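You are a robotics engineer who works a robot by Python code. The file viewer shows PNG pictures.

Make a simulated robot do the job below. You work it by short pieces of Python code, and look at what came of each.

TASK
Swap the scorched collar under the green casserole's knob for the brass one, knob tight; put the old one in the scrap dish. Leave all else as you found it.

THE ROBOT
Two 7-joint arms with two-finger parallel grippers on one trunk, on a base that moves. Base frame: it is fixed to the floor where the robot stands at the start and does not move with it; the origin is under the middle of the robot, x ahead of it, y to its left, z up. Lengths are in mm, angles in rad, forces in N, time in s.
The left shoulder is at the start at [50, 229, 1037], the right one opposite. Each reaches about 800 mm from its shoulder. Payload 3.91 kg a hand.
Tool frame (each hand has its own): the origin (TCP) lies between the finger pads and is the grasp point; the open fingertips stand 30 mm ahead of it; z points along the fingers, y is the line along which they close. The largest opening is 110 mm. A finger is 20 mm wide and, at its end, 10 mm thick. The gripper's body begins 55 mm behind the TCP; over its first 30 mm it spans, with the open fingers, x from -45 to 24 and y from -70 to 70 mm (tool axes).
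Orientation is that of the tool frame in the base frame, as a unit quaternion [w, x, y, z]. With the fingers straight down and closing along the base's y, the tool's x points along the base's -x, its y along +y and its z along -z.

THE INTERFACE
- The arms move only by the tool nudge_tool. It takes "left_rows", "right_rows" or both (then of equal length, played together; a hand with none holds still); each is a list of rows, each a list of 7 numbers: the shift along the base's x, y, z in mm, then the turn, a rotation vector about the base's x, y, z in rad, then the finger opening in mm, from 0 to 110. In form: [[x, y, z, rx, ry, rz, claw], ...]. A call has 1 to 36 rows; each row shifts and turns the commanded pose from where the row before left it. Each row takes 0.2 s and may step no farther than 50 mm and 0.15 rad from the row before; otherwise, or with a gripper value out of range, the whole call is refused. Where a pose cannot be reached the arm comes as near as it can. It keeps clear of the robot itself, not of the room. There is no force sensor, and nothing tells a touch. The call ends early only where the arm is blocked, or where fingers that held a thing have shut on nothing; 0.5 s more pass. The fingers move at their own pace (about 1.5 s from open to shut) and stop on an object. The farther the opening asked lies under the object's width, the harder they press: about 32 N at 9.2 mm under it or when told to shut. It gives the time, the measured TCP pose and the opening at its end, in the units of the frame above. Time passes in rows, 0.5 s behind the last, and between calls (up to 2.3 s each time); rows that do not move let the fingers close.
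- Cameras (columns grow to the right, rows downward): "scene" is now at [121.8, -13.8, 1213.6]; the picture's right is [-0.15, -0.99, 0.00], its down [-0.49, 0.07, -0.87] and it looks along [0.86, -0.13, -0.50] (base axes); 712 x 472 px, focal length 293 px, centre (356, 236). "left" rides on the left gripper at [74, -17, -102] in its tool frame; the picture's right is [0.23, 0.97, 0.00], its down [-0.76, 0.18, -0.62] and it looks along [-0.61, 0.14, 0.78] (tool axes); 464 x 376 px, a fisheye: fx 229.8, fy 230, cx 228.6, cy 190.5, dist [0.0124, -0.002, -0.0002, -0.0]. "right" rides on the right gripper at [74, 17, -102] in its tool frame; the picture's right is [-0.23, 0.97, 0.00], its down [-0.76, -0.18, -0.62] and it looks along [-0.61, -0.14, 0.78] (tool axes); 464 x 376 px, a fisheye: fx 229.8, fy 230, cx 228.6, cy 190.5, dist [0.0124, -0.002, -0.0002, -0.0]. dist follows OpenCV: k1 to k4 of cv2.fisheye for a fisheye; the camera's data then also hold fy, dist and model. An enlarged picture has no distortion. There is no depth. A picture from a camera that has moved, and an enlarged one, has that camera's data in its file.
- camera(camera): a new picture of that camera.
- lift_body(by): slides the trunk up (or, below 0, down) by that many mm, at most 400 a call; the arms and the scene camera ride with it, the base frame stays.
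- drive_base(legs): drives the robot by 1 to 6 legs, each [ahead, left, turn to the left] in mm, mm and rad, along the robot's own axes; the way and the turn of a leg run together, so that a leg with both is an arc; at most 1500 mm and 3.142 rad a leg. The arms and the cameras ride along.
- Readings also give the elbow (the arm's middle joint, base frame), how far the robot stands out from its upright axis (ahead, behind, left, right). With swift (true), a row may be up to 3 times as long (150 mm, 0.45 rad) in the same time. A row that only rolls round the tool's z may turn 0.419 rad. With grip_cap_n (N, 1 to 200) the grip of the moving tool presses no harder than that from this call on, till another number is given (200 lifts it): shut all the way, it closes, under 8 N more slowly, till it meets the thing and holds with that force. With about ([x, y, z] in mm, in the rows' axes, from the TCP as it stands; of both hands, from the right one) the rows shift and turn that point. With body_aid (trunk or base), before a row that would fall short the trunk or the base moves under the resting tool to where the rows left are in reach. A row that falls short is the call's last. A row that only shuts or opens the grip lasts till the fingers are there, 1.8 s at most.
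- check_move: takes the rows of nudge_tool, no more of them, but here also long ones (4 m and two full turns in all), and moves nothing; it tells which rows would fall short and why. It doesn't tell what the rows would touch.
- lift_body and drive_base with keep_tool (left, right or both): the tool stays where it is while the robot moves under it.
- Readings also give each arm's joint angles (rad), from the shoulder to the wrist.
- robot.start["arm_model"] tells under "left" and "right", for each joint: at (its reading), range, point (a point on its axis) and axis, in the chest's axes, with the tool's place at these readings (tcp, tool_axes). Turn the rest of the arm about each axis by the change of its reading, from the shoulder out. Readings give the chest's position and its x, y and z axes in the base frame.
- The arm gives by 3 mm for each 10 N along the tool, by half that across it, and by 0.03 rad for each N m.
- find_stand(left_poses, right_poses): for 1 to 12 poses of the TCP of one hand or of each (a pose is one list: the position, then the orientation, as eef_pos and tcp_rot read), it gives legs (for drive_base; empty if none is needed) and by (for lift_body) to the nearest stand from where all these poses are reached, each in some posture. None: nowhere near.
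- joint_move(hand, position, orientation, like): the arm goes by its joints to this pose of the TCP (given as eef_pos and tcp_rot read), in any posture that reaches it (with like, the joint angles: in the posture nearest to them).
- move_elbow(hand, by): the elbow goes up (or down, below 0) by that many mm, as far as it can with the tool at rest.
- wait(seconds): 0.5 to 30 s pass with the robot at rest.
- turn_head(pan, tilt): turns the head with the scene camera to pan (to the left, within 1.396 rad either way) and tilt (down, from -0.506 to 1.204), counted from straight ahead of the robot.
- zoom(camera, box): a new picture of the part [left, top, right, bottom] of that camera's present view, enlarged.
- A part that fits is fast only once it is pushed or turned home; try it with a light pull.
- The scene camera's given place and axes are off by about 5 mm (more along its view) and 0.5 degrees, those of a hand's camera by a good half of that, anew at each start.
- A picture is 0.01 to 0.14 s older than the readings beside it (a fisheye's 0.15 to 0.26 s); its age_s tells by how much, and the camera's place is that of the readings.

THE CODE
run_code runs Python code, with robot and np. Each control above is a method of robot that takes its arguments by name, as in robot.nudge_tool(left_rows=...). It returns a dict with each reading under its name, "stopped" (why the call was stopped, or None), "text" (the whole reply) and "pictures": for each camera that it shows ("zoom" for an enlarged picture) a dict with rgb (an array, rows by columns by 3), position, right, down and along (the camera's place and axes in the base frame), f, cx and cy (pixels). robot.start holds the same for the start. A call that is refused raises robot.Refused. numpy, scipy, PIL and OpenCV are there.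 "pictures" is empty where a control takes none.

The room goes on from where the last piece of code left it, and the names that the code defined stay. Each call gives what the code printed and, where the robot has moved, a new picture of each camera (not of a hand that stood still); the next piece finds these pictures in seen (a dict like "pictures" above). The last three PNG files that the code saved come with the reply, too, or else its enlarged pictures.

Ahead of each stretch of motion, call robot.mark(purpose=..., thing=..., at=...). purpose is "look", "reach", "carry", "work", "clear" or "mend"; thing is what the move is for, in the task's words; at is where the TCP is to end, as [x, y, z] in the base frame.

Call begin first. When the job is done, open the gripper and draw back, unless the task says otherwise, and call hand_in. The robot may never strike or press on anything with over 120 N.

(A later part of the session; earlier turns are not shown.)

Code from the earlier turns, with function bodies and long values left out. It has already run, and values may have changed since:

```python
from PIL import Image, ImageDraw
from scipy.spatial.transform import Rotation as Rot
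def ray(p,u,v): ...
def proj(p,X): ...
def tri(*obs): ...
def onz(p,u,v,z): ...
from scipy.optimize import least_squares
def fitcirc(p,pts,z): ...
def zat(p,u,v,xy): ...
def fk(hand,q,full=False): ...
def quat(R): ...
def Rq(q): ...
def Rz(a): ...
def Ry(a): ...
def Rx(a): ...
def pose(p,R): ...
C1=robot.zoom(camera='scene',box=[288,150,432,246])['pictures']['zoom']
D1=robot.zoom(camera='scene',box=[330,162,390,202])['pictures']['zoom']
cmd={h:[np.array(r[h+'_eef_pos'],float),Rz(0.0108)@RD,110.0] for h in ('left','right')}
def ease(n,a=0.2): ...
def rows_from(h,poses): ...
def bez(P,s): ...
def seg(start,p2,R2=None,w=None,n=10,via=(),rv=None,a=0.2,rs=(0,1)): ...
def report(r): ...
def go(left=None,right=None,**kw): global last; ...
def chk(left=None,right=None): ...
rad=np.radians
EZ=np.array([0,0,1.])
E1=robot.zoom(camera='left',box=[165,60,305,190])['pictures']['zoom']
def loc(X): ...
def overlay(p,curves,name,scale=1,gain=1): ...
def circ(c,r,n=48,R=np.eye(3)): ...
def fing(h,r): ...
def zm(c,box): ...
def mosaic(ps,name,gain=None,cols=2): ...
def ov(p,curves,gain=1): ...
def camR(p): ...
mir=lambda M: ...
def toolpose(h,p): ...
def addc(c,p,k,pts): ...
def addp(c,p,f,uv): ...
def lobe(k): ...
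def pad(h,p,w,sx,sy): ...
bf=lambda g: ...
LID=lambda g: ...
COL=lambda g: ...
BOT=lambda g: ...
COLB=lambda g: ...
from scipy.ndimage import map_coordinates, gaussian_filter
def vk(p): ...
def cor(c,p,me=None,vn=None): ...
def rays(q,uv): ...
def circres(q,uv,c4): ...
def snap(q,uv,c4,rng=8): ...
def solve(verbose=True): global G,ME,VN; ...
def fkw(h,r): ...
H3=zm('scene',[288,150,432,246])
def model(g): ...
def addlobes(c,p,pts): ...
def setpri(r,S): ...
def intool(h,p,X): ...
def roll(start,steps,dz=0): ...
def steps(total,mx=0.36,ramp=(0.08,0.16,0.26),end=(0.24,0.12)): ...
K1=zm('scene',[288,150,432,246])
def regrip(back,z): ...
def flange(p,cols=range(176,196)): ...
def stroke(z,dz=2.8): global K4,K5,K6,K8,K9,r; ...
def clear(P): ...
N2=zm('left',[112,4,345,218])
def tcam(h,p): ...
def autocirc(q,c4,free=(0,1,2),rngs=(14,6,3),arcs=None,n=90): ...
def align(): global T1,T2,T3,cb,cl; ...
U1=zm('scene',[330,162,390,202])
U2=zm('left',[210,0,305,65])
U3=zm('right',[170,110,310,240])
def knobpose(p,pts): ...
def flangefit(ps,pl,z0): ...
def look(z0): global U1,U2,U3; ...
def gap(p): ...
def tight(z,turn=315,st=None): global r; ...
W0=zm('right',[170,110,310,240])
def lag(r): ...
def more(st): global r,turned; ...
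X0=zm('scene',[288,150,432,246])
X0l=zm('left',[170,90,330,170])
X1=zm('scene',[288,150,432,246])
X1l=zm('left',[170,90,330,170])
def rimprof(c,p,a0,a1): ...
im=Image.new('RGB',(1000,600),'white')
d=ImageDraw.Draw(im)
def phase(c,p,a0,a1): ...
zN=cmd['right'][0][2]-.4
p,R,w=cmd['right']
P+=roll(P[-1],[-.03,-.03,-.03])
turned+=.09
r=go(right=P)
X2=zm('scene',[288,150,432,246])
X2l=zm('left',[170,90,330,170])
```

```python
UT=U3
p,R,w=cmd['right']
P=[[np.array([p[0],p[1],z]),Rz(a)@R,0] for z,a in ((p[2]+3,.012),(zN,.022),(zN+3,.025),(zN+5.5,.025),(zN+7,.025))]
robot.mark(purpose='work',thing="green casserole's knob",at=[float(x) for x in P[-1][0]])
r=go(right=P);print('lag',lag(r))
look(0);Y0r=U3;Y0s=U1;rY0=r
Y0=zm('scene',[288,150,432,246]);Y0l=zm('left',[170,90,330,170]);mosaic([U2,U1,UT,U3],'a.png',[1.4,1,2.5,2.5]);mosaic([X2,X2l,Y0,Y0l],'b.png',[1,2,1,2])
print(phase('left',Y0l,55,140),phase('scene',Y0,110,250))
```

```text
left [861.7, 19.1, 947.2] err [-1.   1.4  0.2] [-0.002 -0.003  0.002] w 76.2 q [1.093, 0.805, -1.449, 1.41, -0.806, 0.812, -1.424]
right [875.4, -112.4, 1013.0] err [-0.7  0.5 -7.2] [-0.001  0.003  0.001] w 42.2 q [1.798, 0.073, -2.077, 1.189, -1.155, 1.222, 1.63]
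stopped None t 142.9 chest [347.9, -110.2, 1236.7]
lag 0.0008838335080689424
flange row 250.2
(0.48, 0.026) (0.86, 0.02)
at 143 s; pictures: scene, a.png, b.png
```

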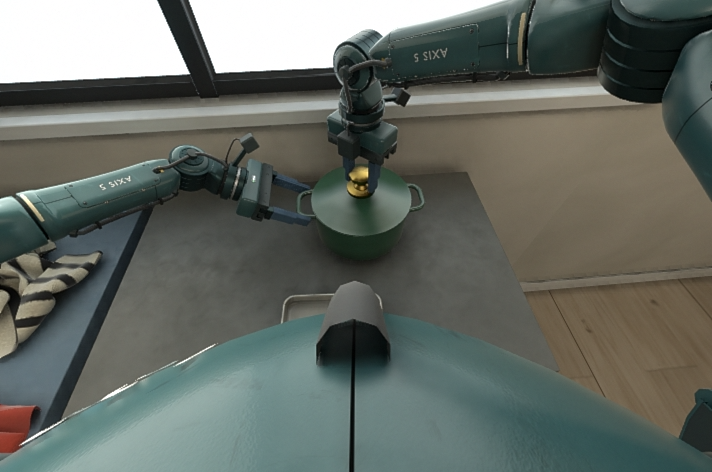

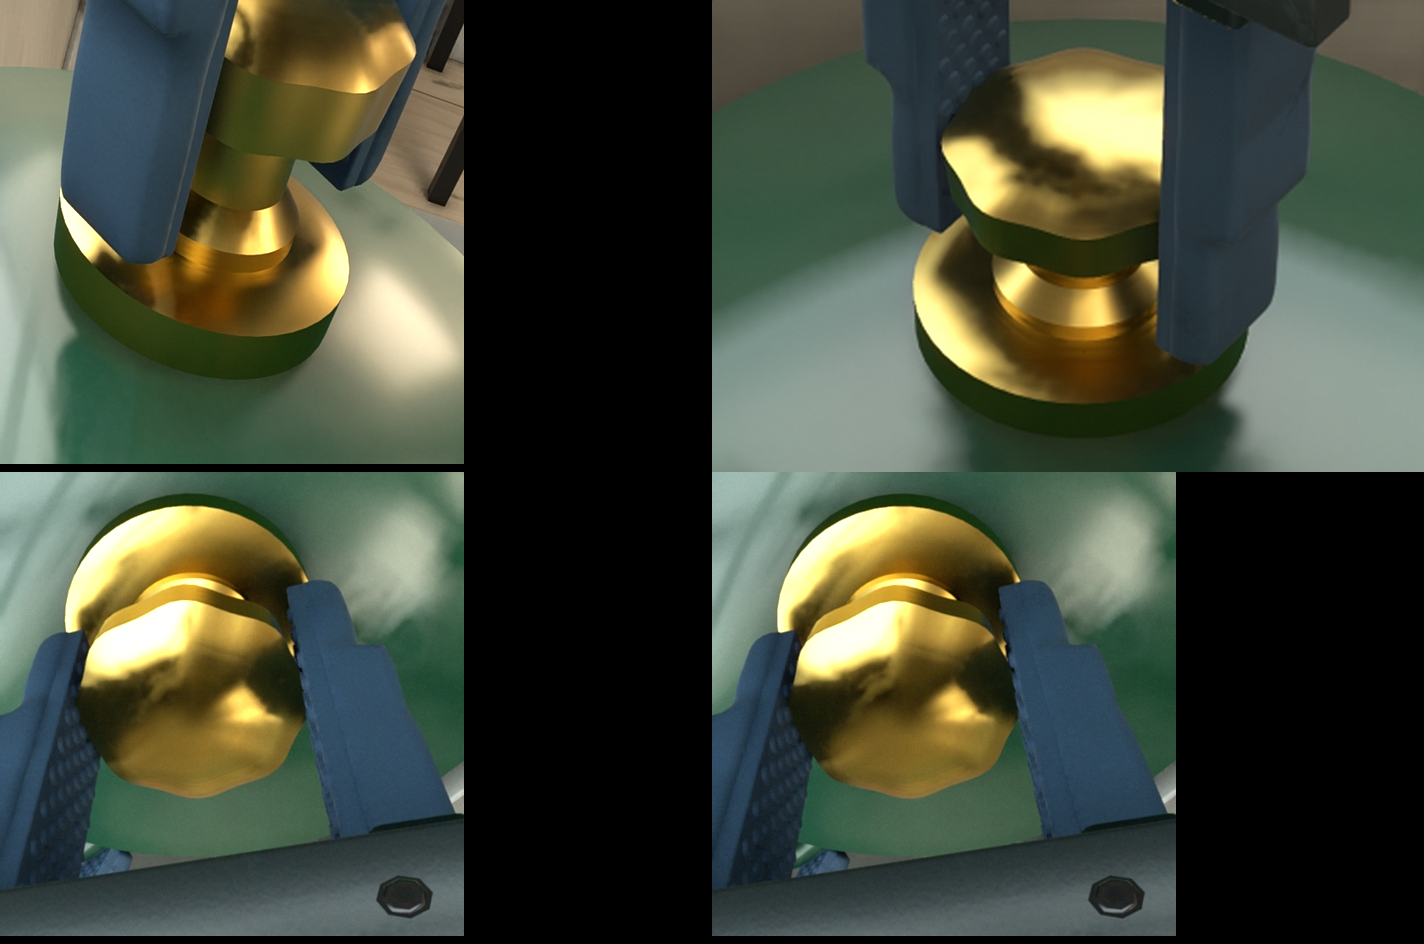

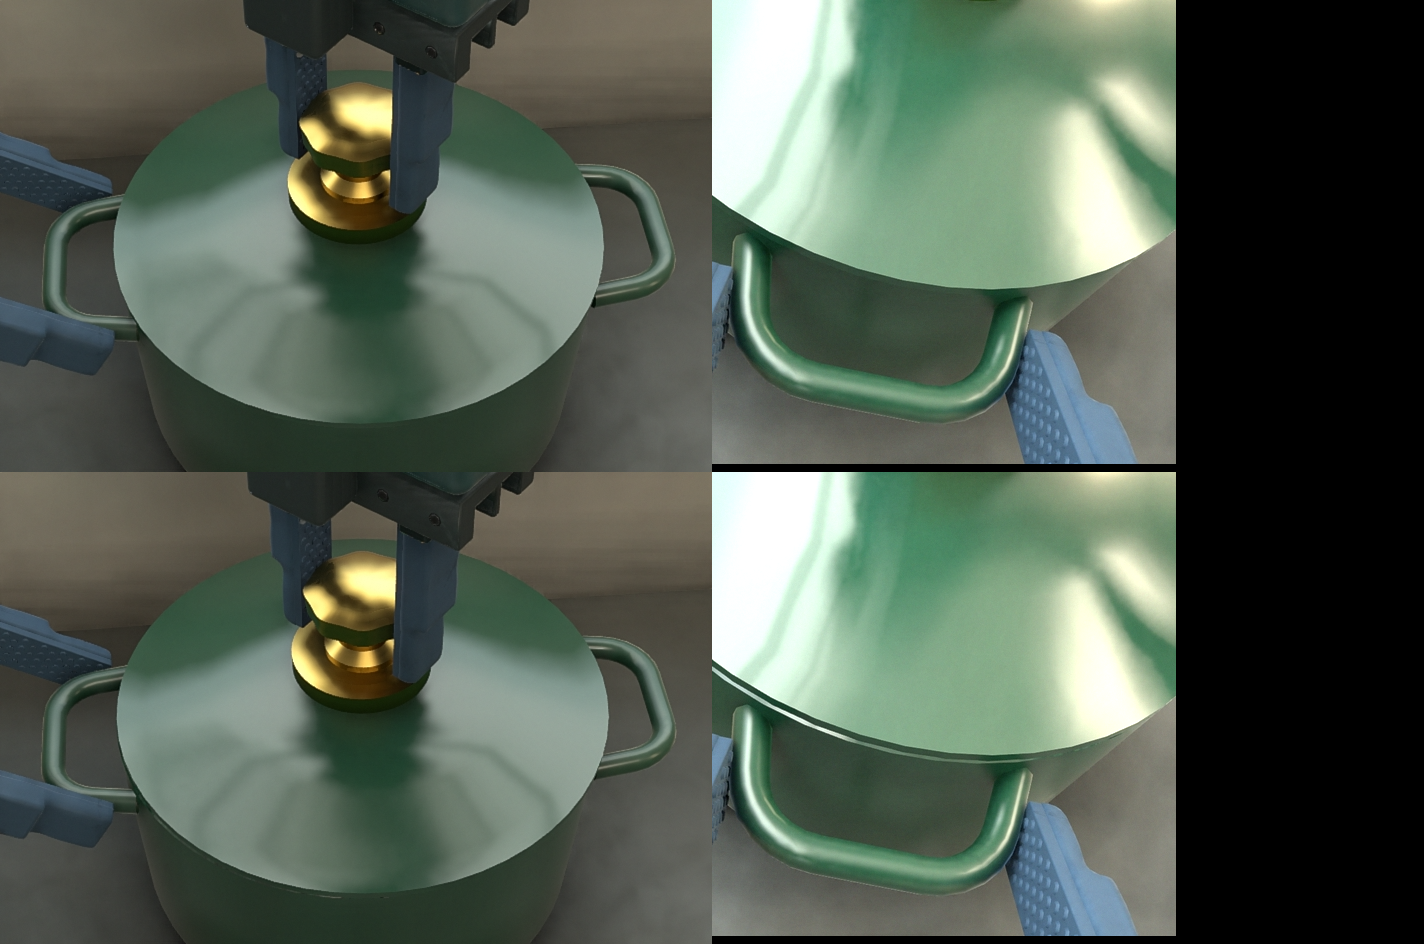

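```python
p,R,w=cmd['right']
P=[[p+[0,.7,1.5],R,0],[p+[0,1.2,2.8],R,0]]
P+=roll(P[-1],list(np.diff(np.r_[0,ease(9,.4)])*rad(38.57)))
robot.mark(purpose='mend',thing="green casserole's lid",at=[float(p[0]),float(p[1]+1.2),float(zN)])
r=go(right=P);print('lag',lag(r))
Y1=zm('scene',[288,150,432,246]);Y1l=zm('left',[170,90,330,170]);look(0);mosaic([Y0s,U1,Y0r,U3],'a.png',[1,1,2.5,2.5]);mosaic([Y0,Y0l,Y1,Y1l],'b.png',[1,2,1,2])
print(phase('left',Y1l,55,140),phase('scene',Y1,110,250),'hand turned',np.degrees(Rot.from_matrix(camR(U3)@camR(Y0r).T).as_rotvec()))
for p_ in (X0l,X2l,Y0l,Y1l): print(rimprof('left',dict(p_,position=X0l['position'],right=X0l['right'],down=X0l['down'],along=X0l['along']),55,140)[2])
```

```text
left [861.7, 19.1, 947.2] err [-1.   1.4  0.2] [-0.002 -0.003  0.002] w 76.2 q [1.093, 0.803, -1.449, 1.408, -0.806, 0.813, -1.424]
right [876.0, -110.5, 1022.1] err [-0.1  1.2 -0.9] [-0.002  0.002  0.   ] w 42.2 q [1.785, 0.086, -2.021, 1.187, -1.194, 1.269, 0.97]
stopped None t 145.9 chest [347.8, -110.2, 1236.5]
lag -0.0007905863456830644
flange row 251.15
(-0.38, 0.012) (0.69, 0.022) hand turned [ 0.018  0.043 38.515]
[ 876.61  -114.048  947.827  102.018]
[ 877.044 -114.623  947.827  102.19 ]
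[ 877.1   -116.526  947.827  102.249]
[ 877.276 -109.83   947.827   98.378]
at 146 s; pictures: scene, right, a.png, b.png
```

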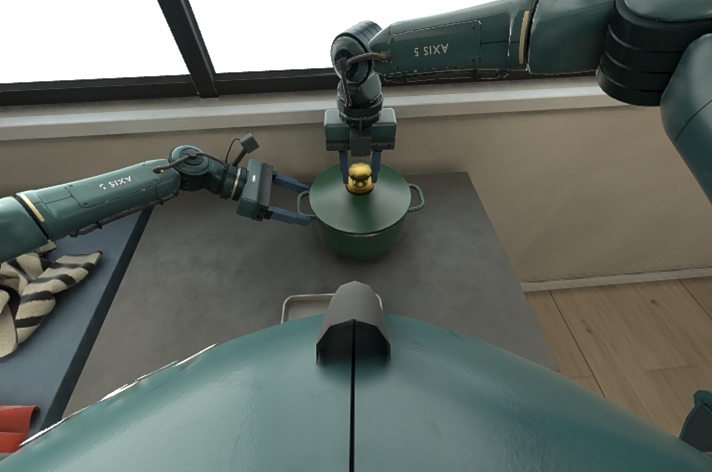

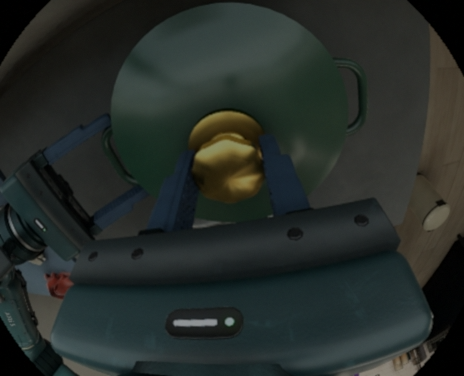

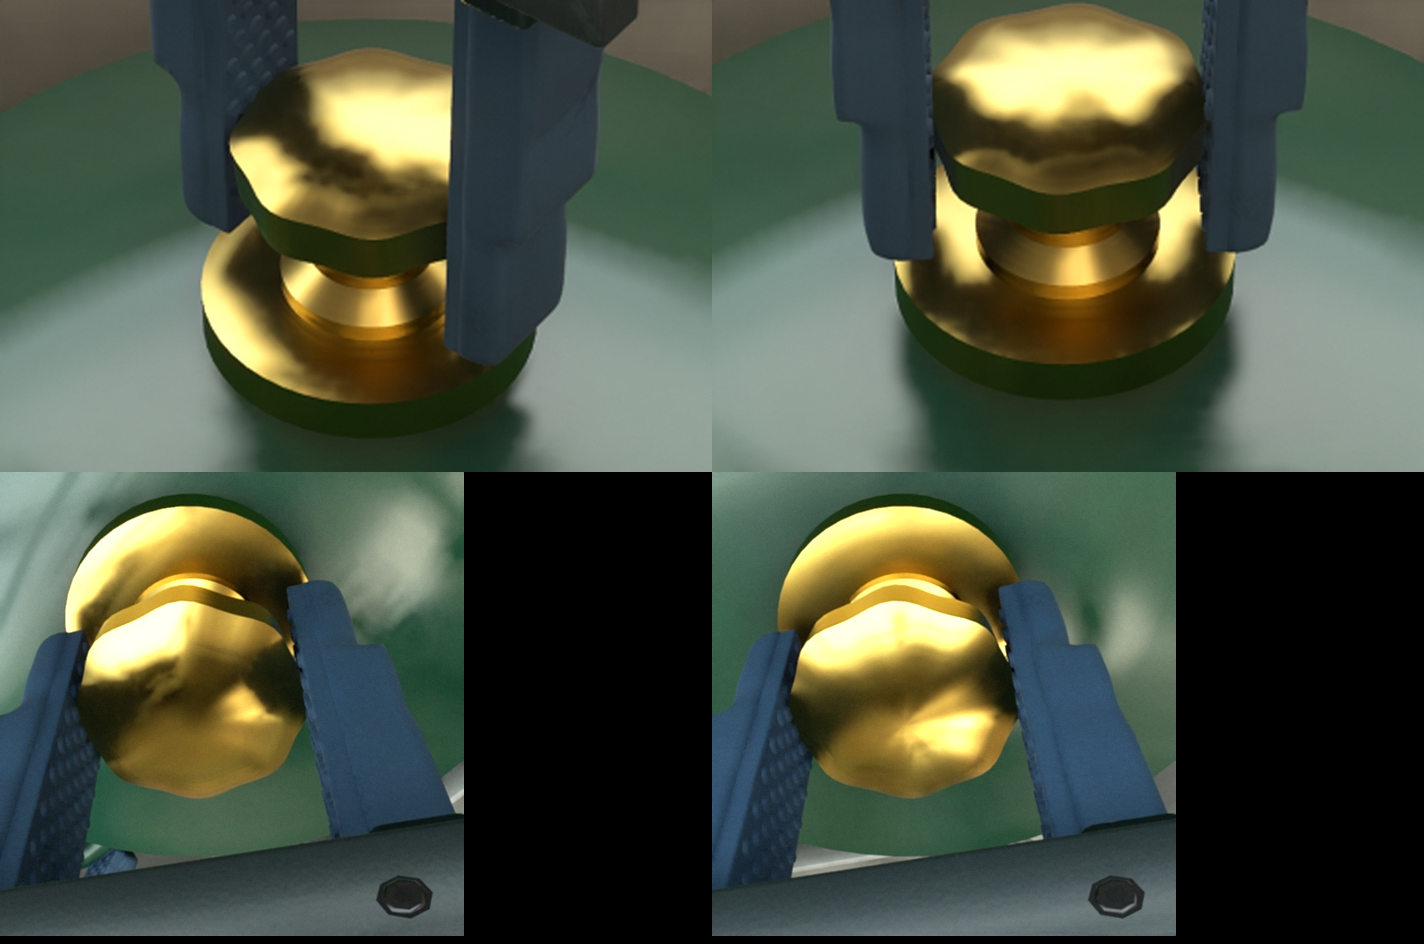

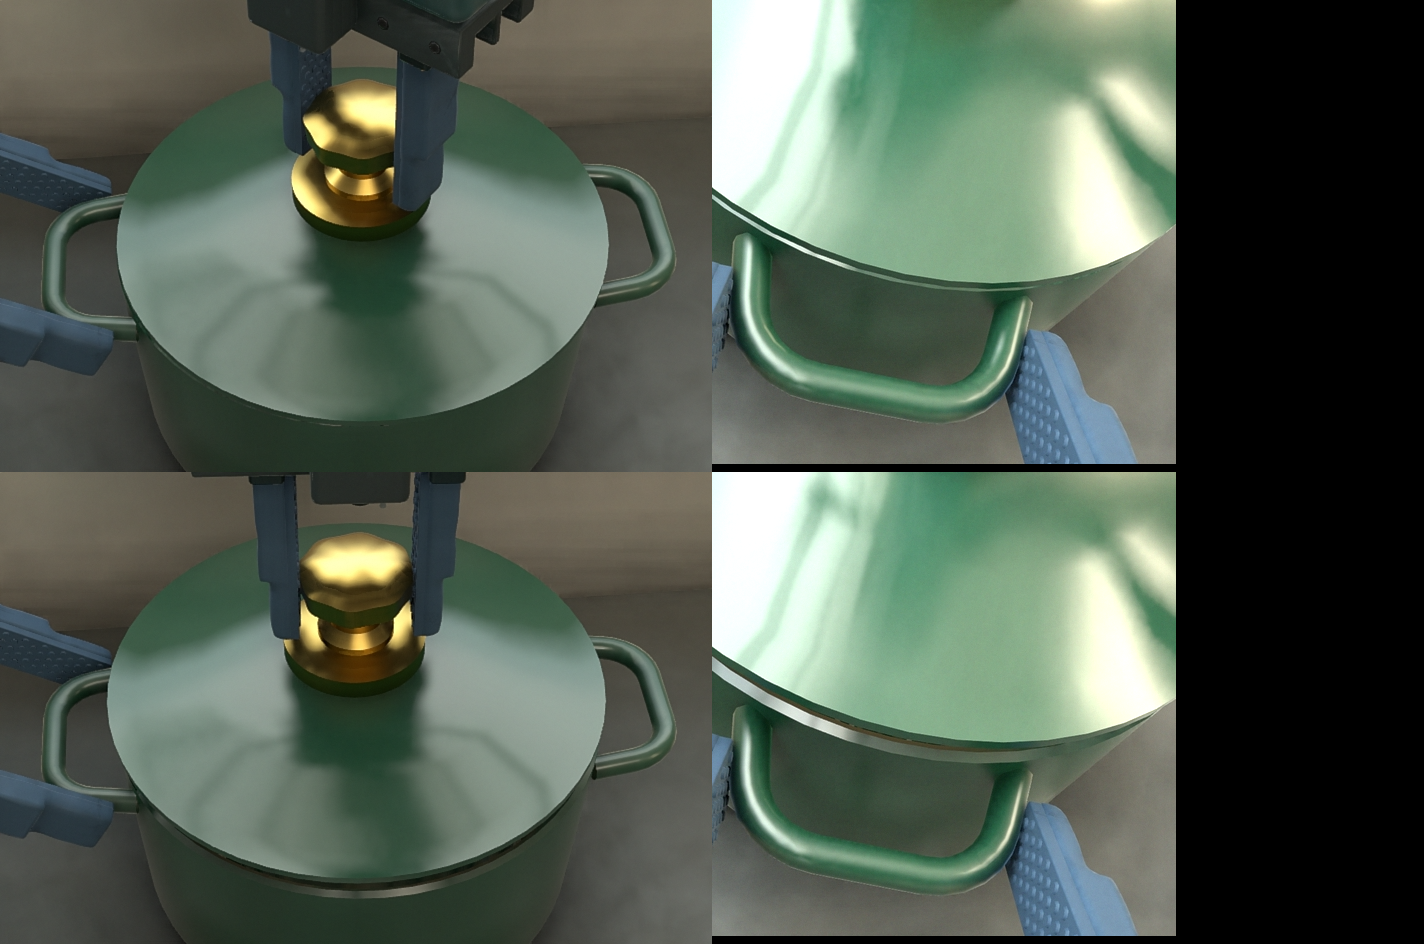

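```python
p,R,w=cmd['right']
r=go(right=[[p+[-.3,-.9,-z],R,0] for z in (2,5,8,10,11.5,12.5)]);print('lag',lag(r))
Y2=zm('scene',[288,150,432,246]);Y2l=zm('left',[170,90,330,170]);look(0);mosaic([U2,U1,UT,U3],'a.png',[1.4,1,2.5,2.5]);mosaic([X2,X2l,Y2,Y2l],'b.png',[1,2,1,2])
print(phase('left',Y2l,55,140),phase('scene',Y2,110,250),'hand turned',np.degrees(Rot.from_matrix(camR(U3)@camR(UT).T).as_rotvec()))
```

```text
left [861.8, 19.1, 947.2] err [-0.9  1.4  0.2] [-0.002 -0.003  0.002] w 76.2 q [1.093, 0.803, -1.449, 1.408, -0.806, 0.813, -1.426]
right [876.5, -111.4, 1010.9] err [0.7 1.2 0.4] [-0.     0.002  0.   ] w 42.2 q [1.768, 0.087, -2.03, 1.187, -1.206, 1.25, 0.972]
stopped None t 147.2 chest [347.7, -110.2, 1236.6]
lag -0.001359510713721608
flange row 232.35
(0.42, 0.027) (0.91, 0.022) hand turned [ 0.152  0.509 38.37 ]
at 147 s; pictures: scene, right, a.png, b.png
```

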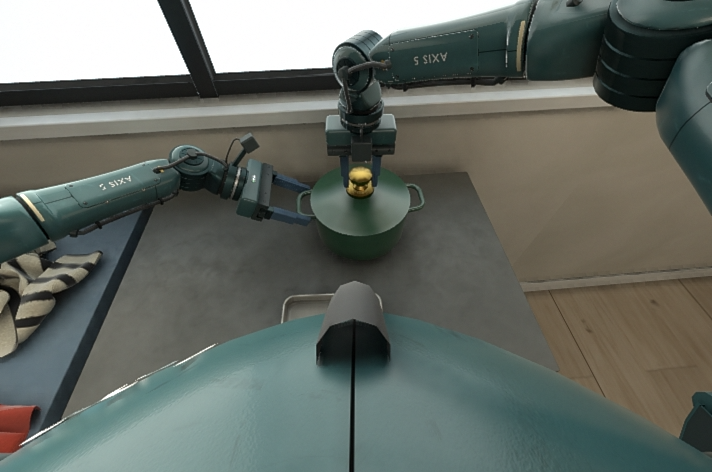

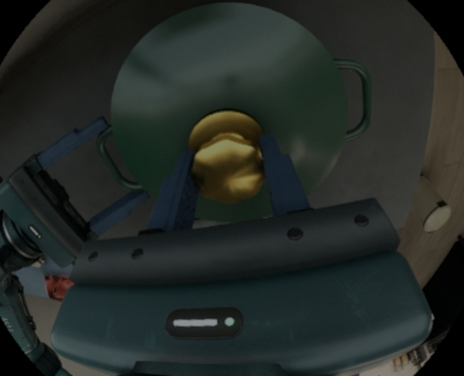

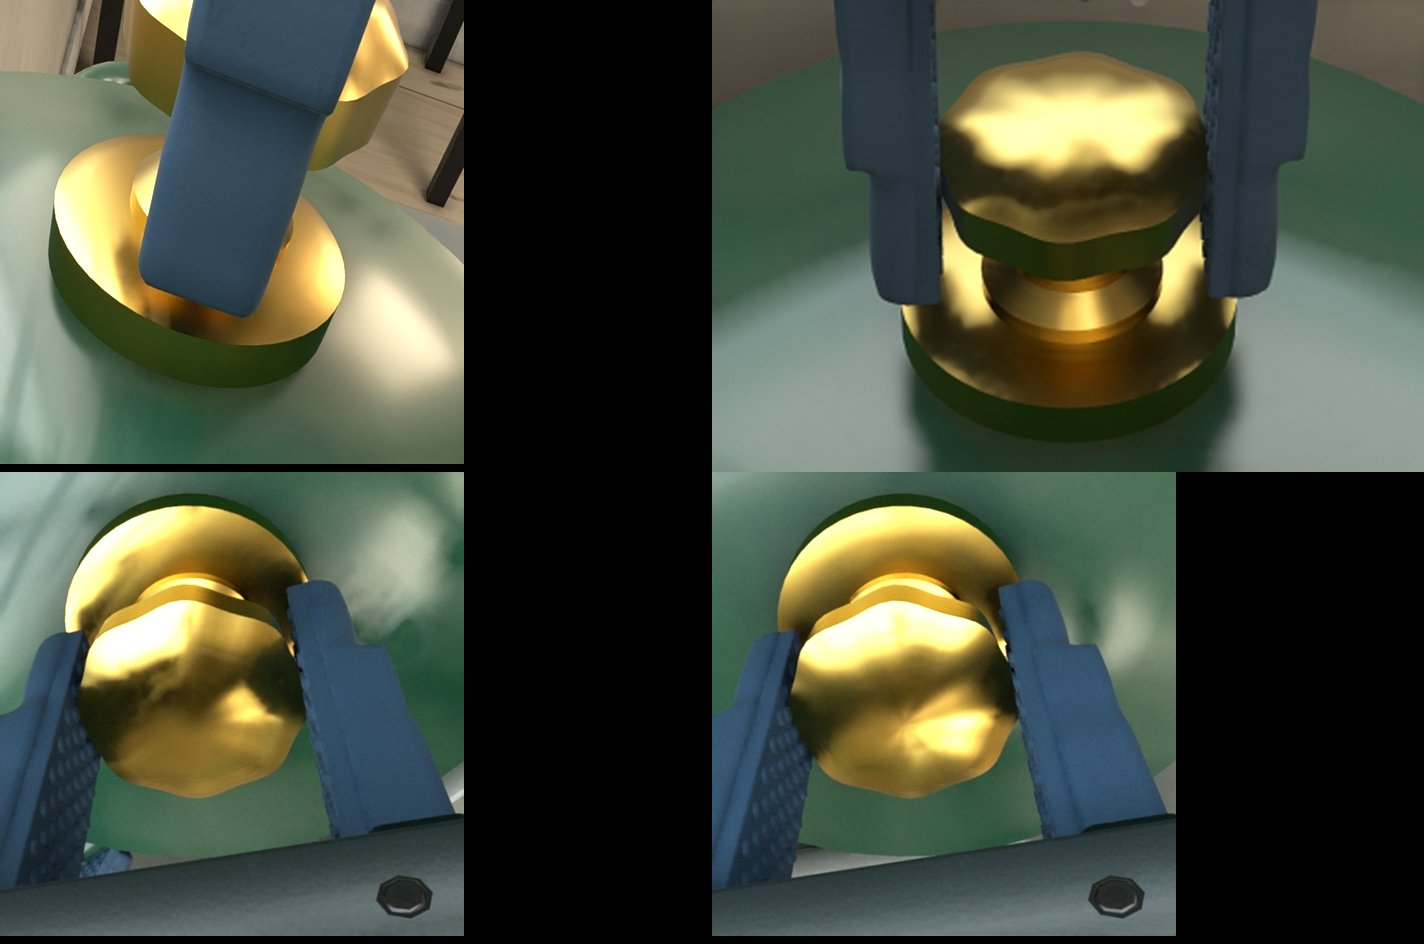

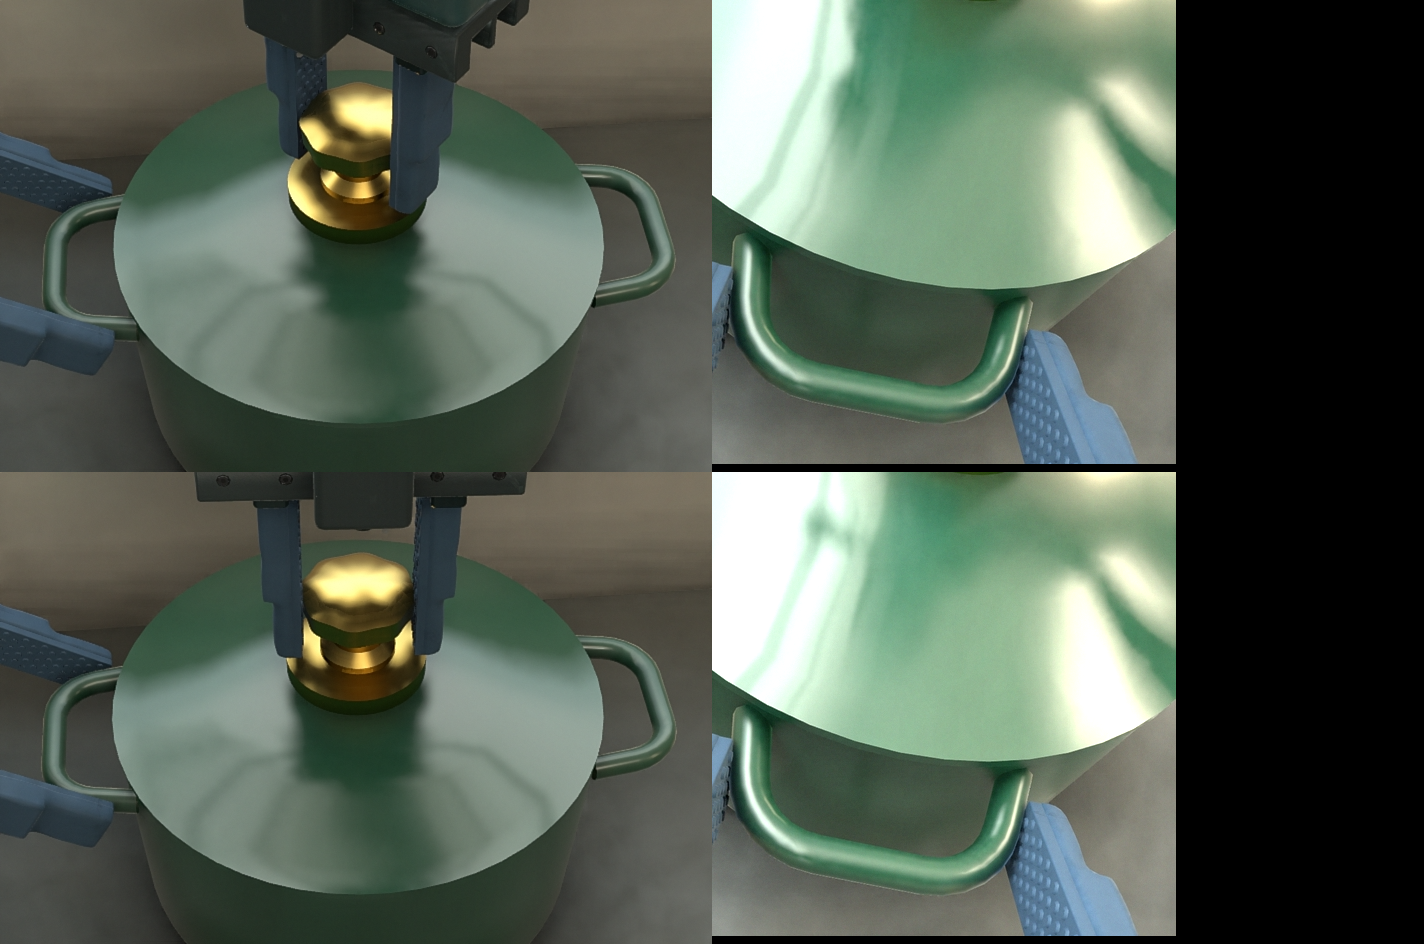

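```python
pl,Rl_,_=cmd['left'];pr,Rr_,_=cmd['right']
L=[[pl,Rl_,104]];L+=seg(L[-1],pl-120*Rl_[:,2]+[-20,0,20],n=9,via=[pl-70*Rl_[:,2]])
R=[[pr,Rr_,80]];R+=seg(R[-1],[830,-215,1130],n=9,via=[pr+[0,0,105]])
robot.mark(purpose='clear',thing="green casserole",at=[830.,-215.,1130.])
r=go(L,R)
V1=zm('scene',[288,150,432,246]);V2=zm('scene',[330,162,390,202]);uv=proj(seen['left'] if False else r['pictures'].get('left',robot.camera(camera='left')['pictures']['left']),[876,-112,985])[0];V3=zm('left',[uv[0]-35,max(0,uv[1]-35),uv[0]+35,max(0,uv[1]-35)+70])
mosaic([C1,V1,D1,V2],'a.png');mosaic([V3],'b.png',[1.3],cols=1)
```

```text
left [831.6, 119.1, 1030.5] err [ 0.1  0.2 -0.1] [-0.002 -0.003  0.002] w 104.1 q [1.164, 1.11, -1.356, 1.571, -0.74, 1.019, -1.4]
right [829.3, -215.7, 1128.5] err [-0.7 -0.7 -1.5] [0.002 0.002 0.   ] w 80.4 q [2.061, 0.463, -1.99, 1.6, -1.133, 1.389, 0.983]
stopped None t 150.3 chest [347.9, -110.7, 1236.4]
at 150 s; pictures: scene, right, left, a.png, b.png
```

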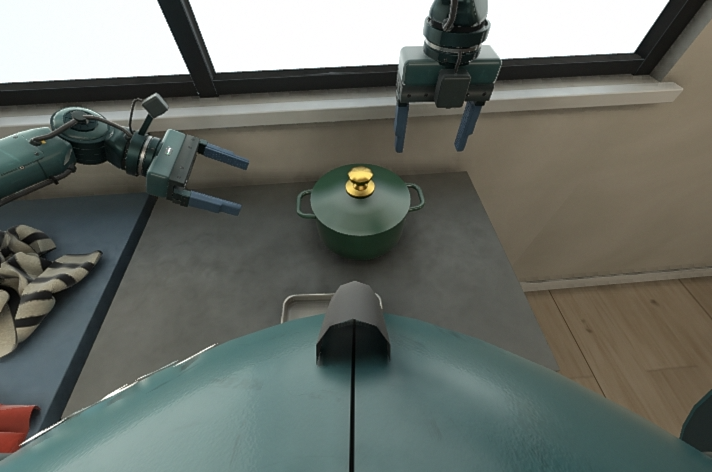

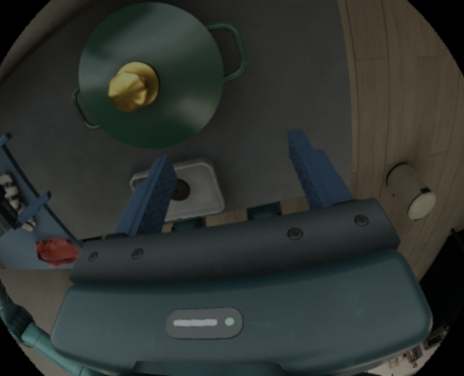

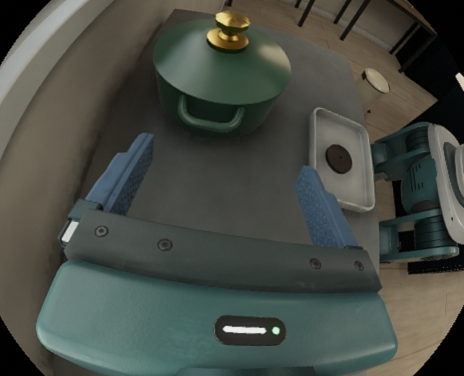

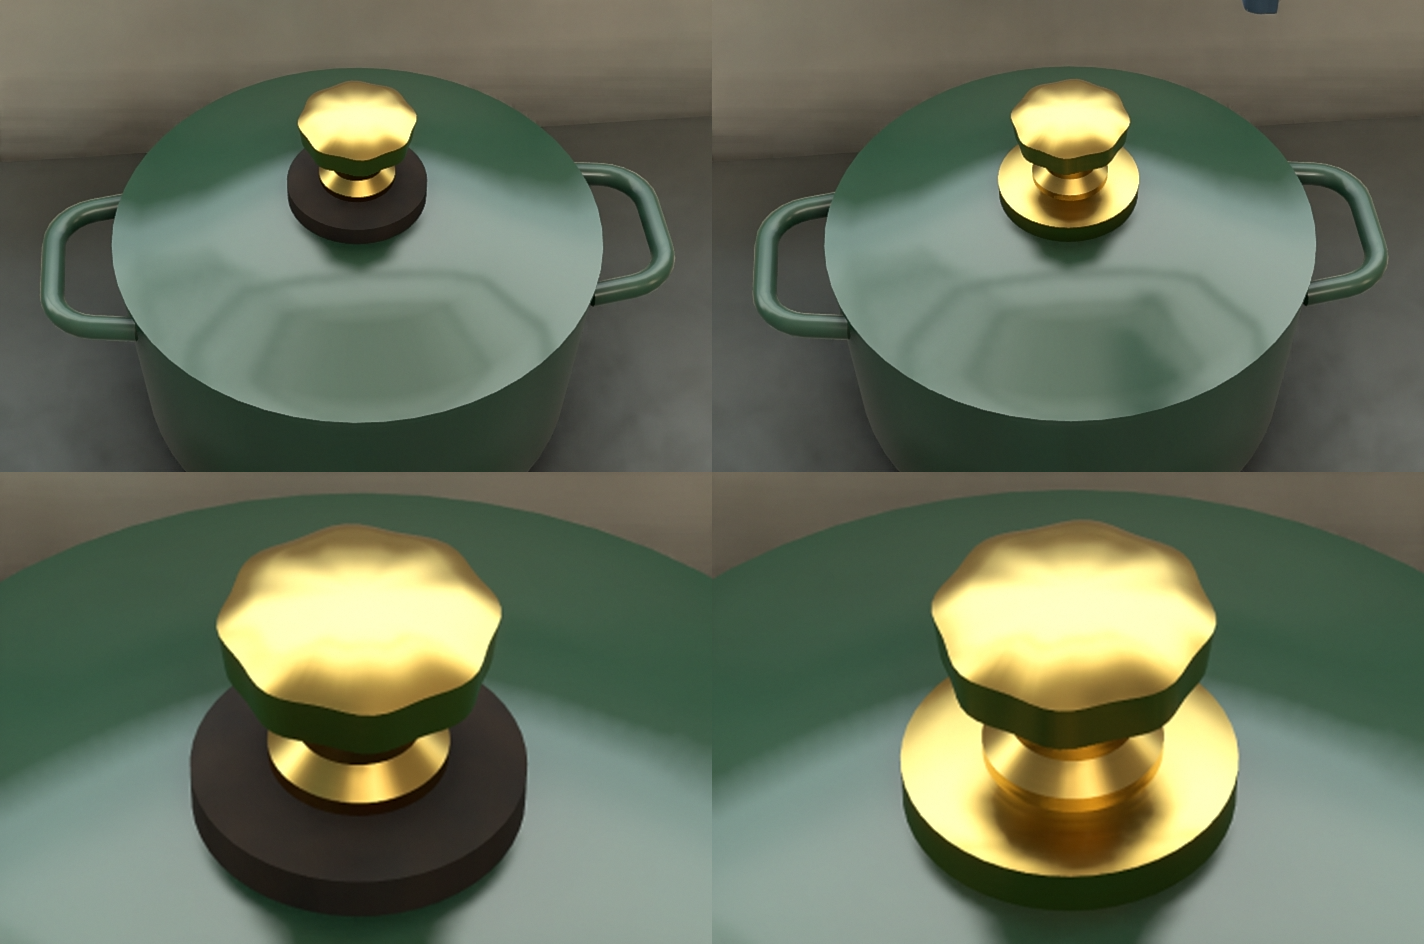

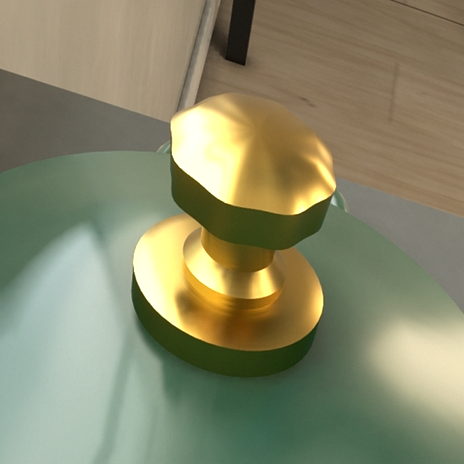

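Request:
hand_in()

```text
Handed in.
```

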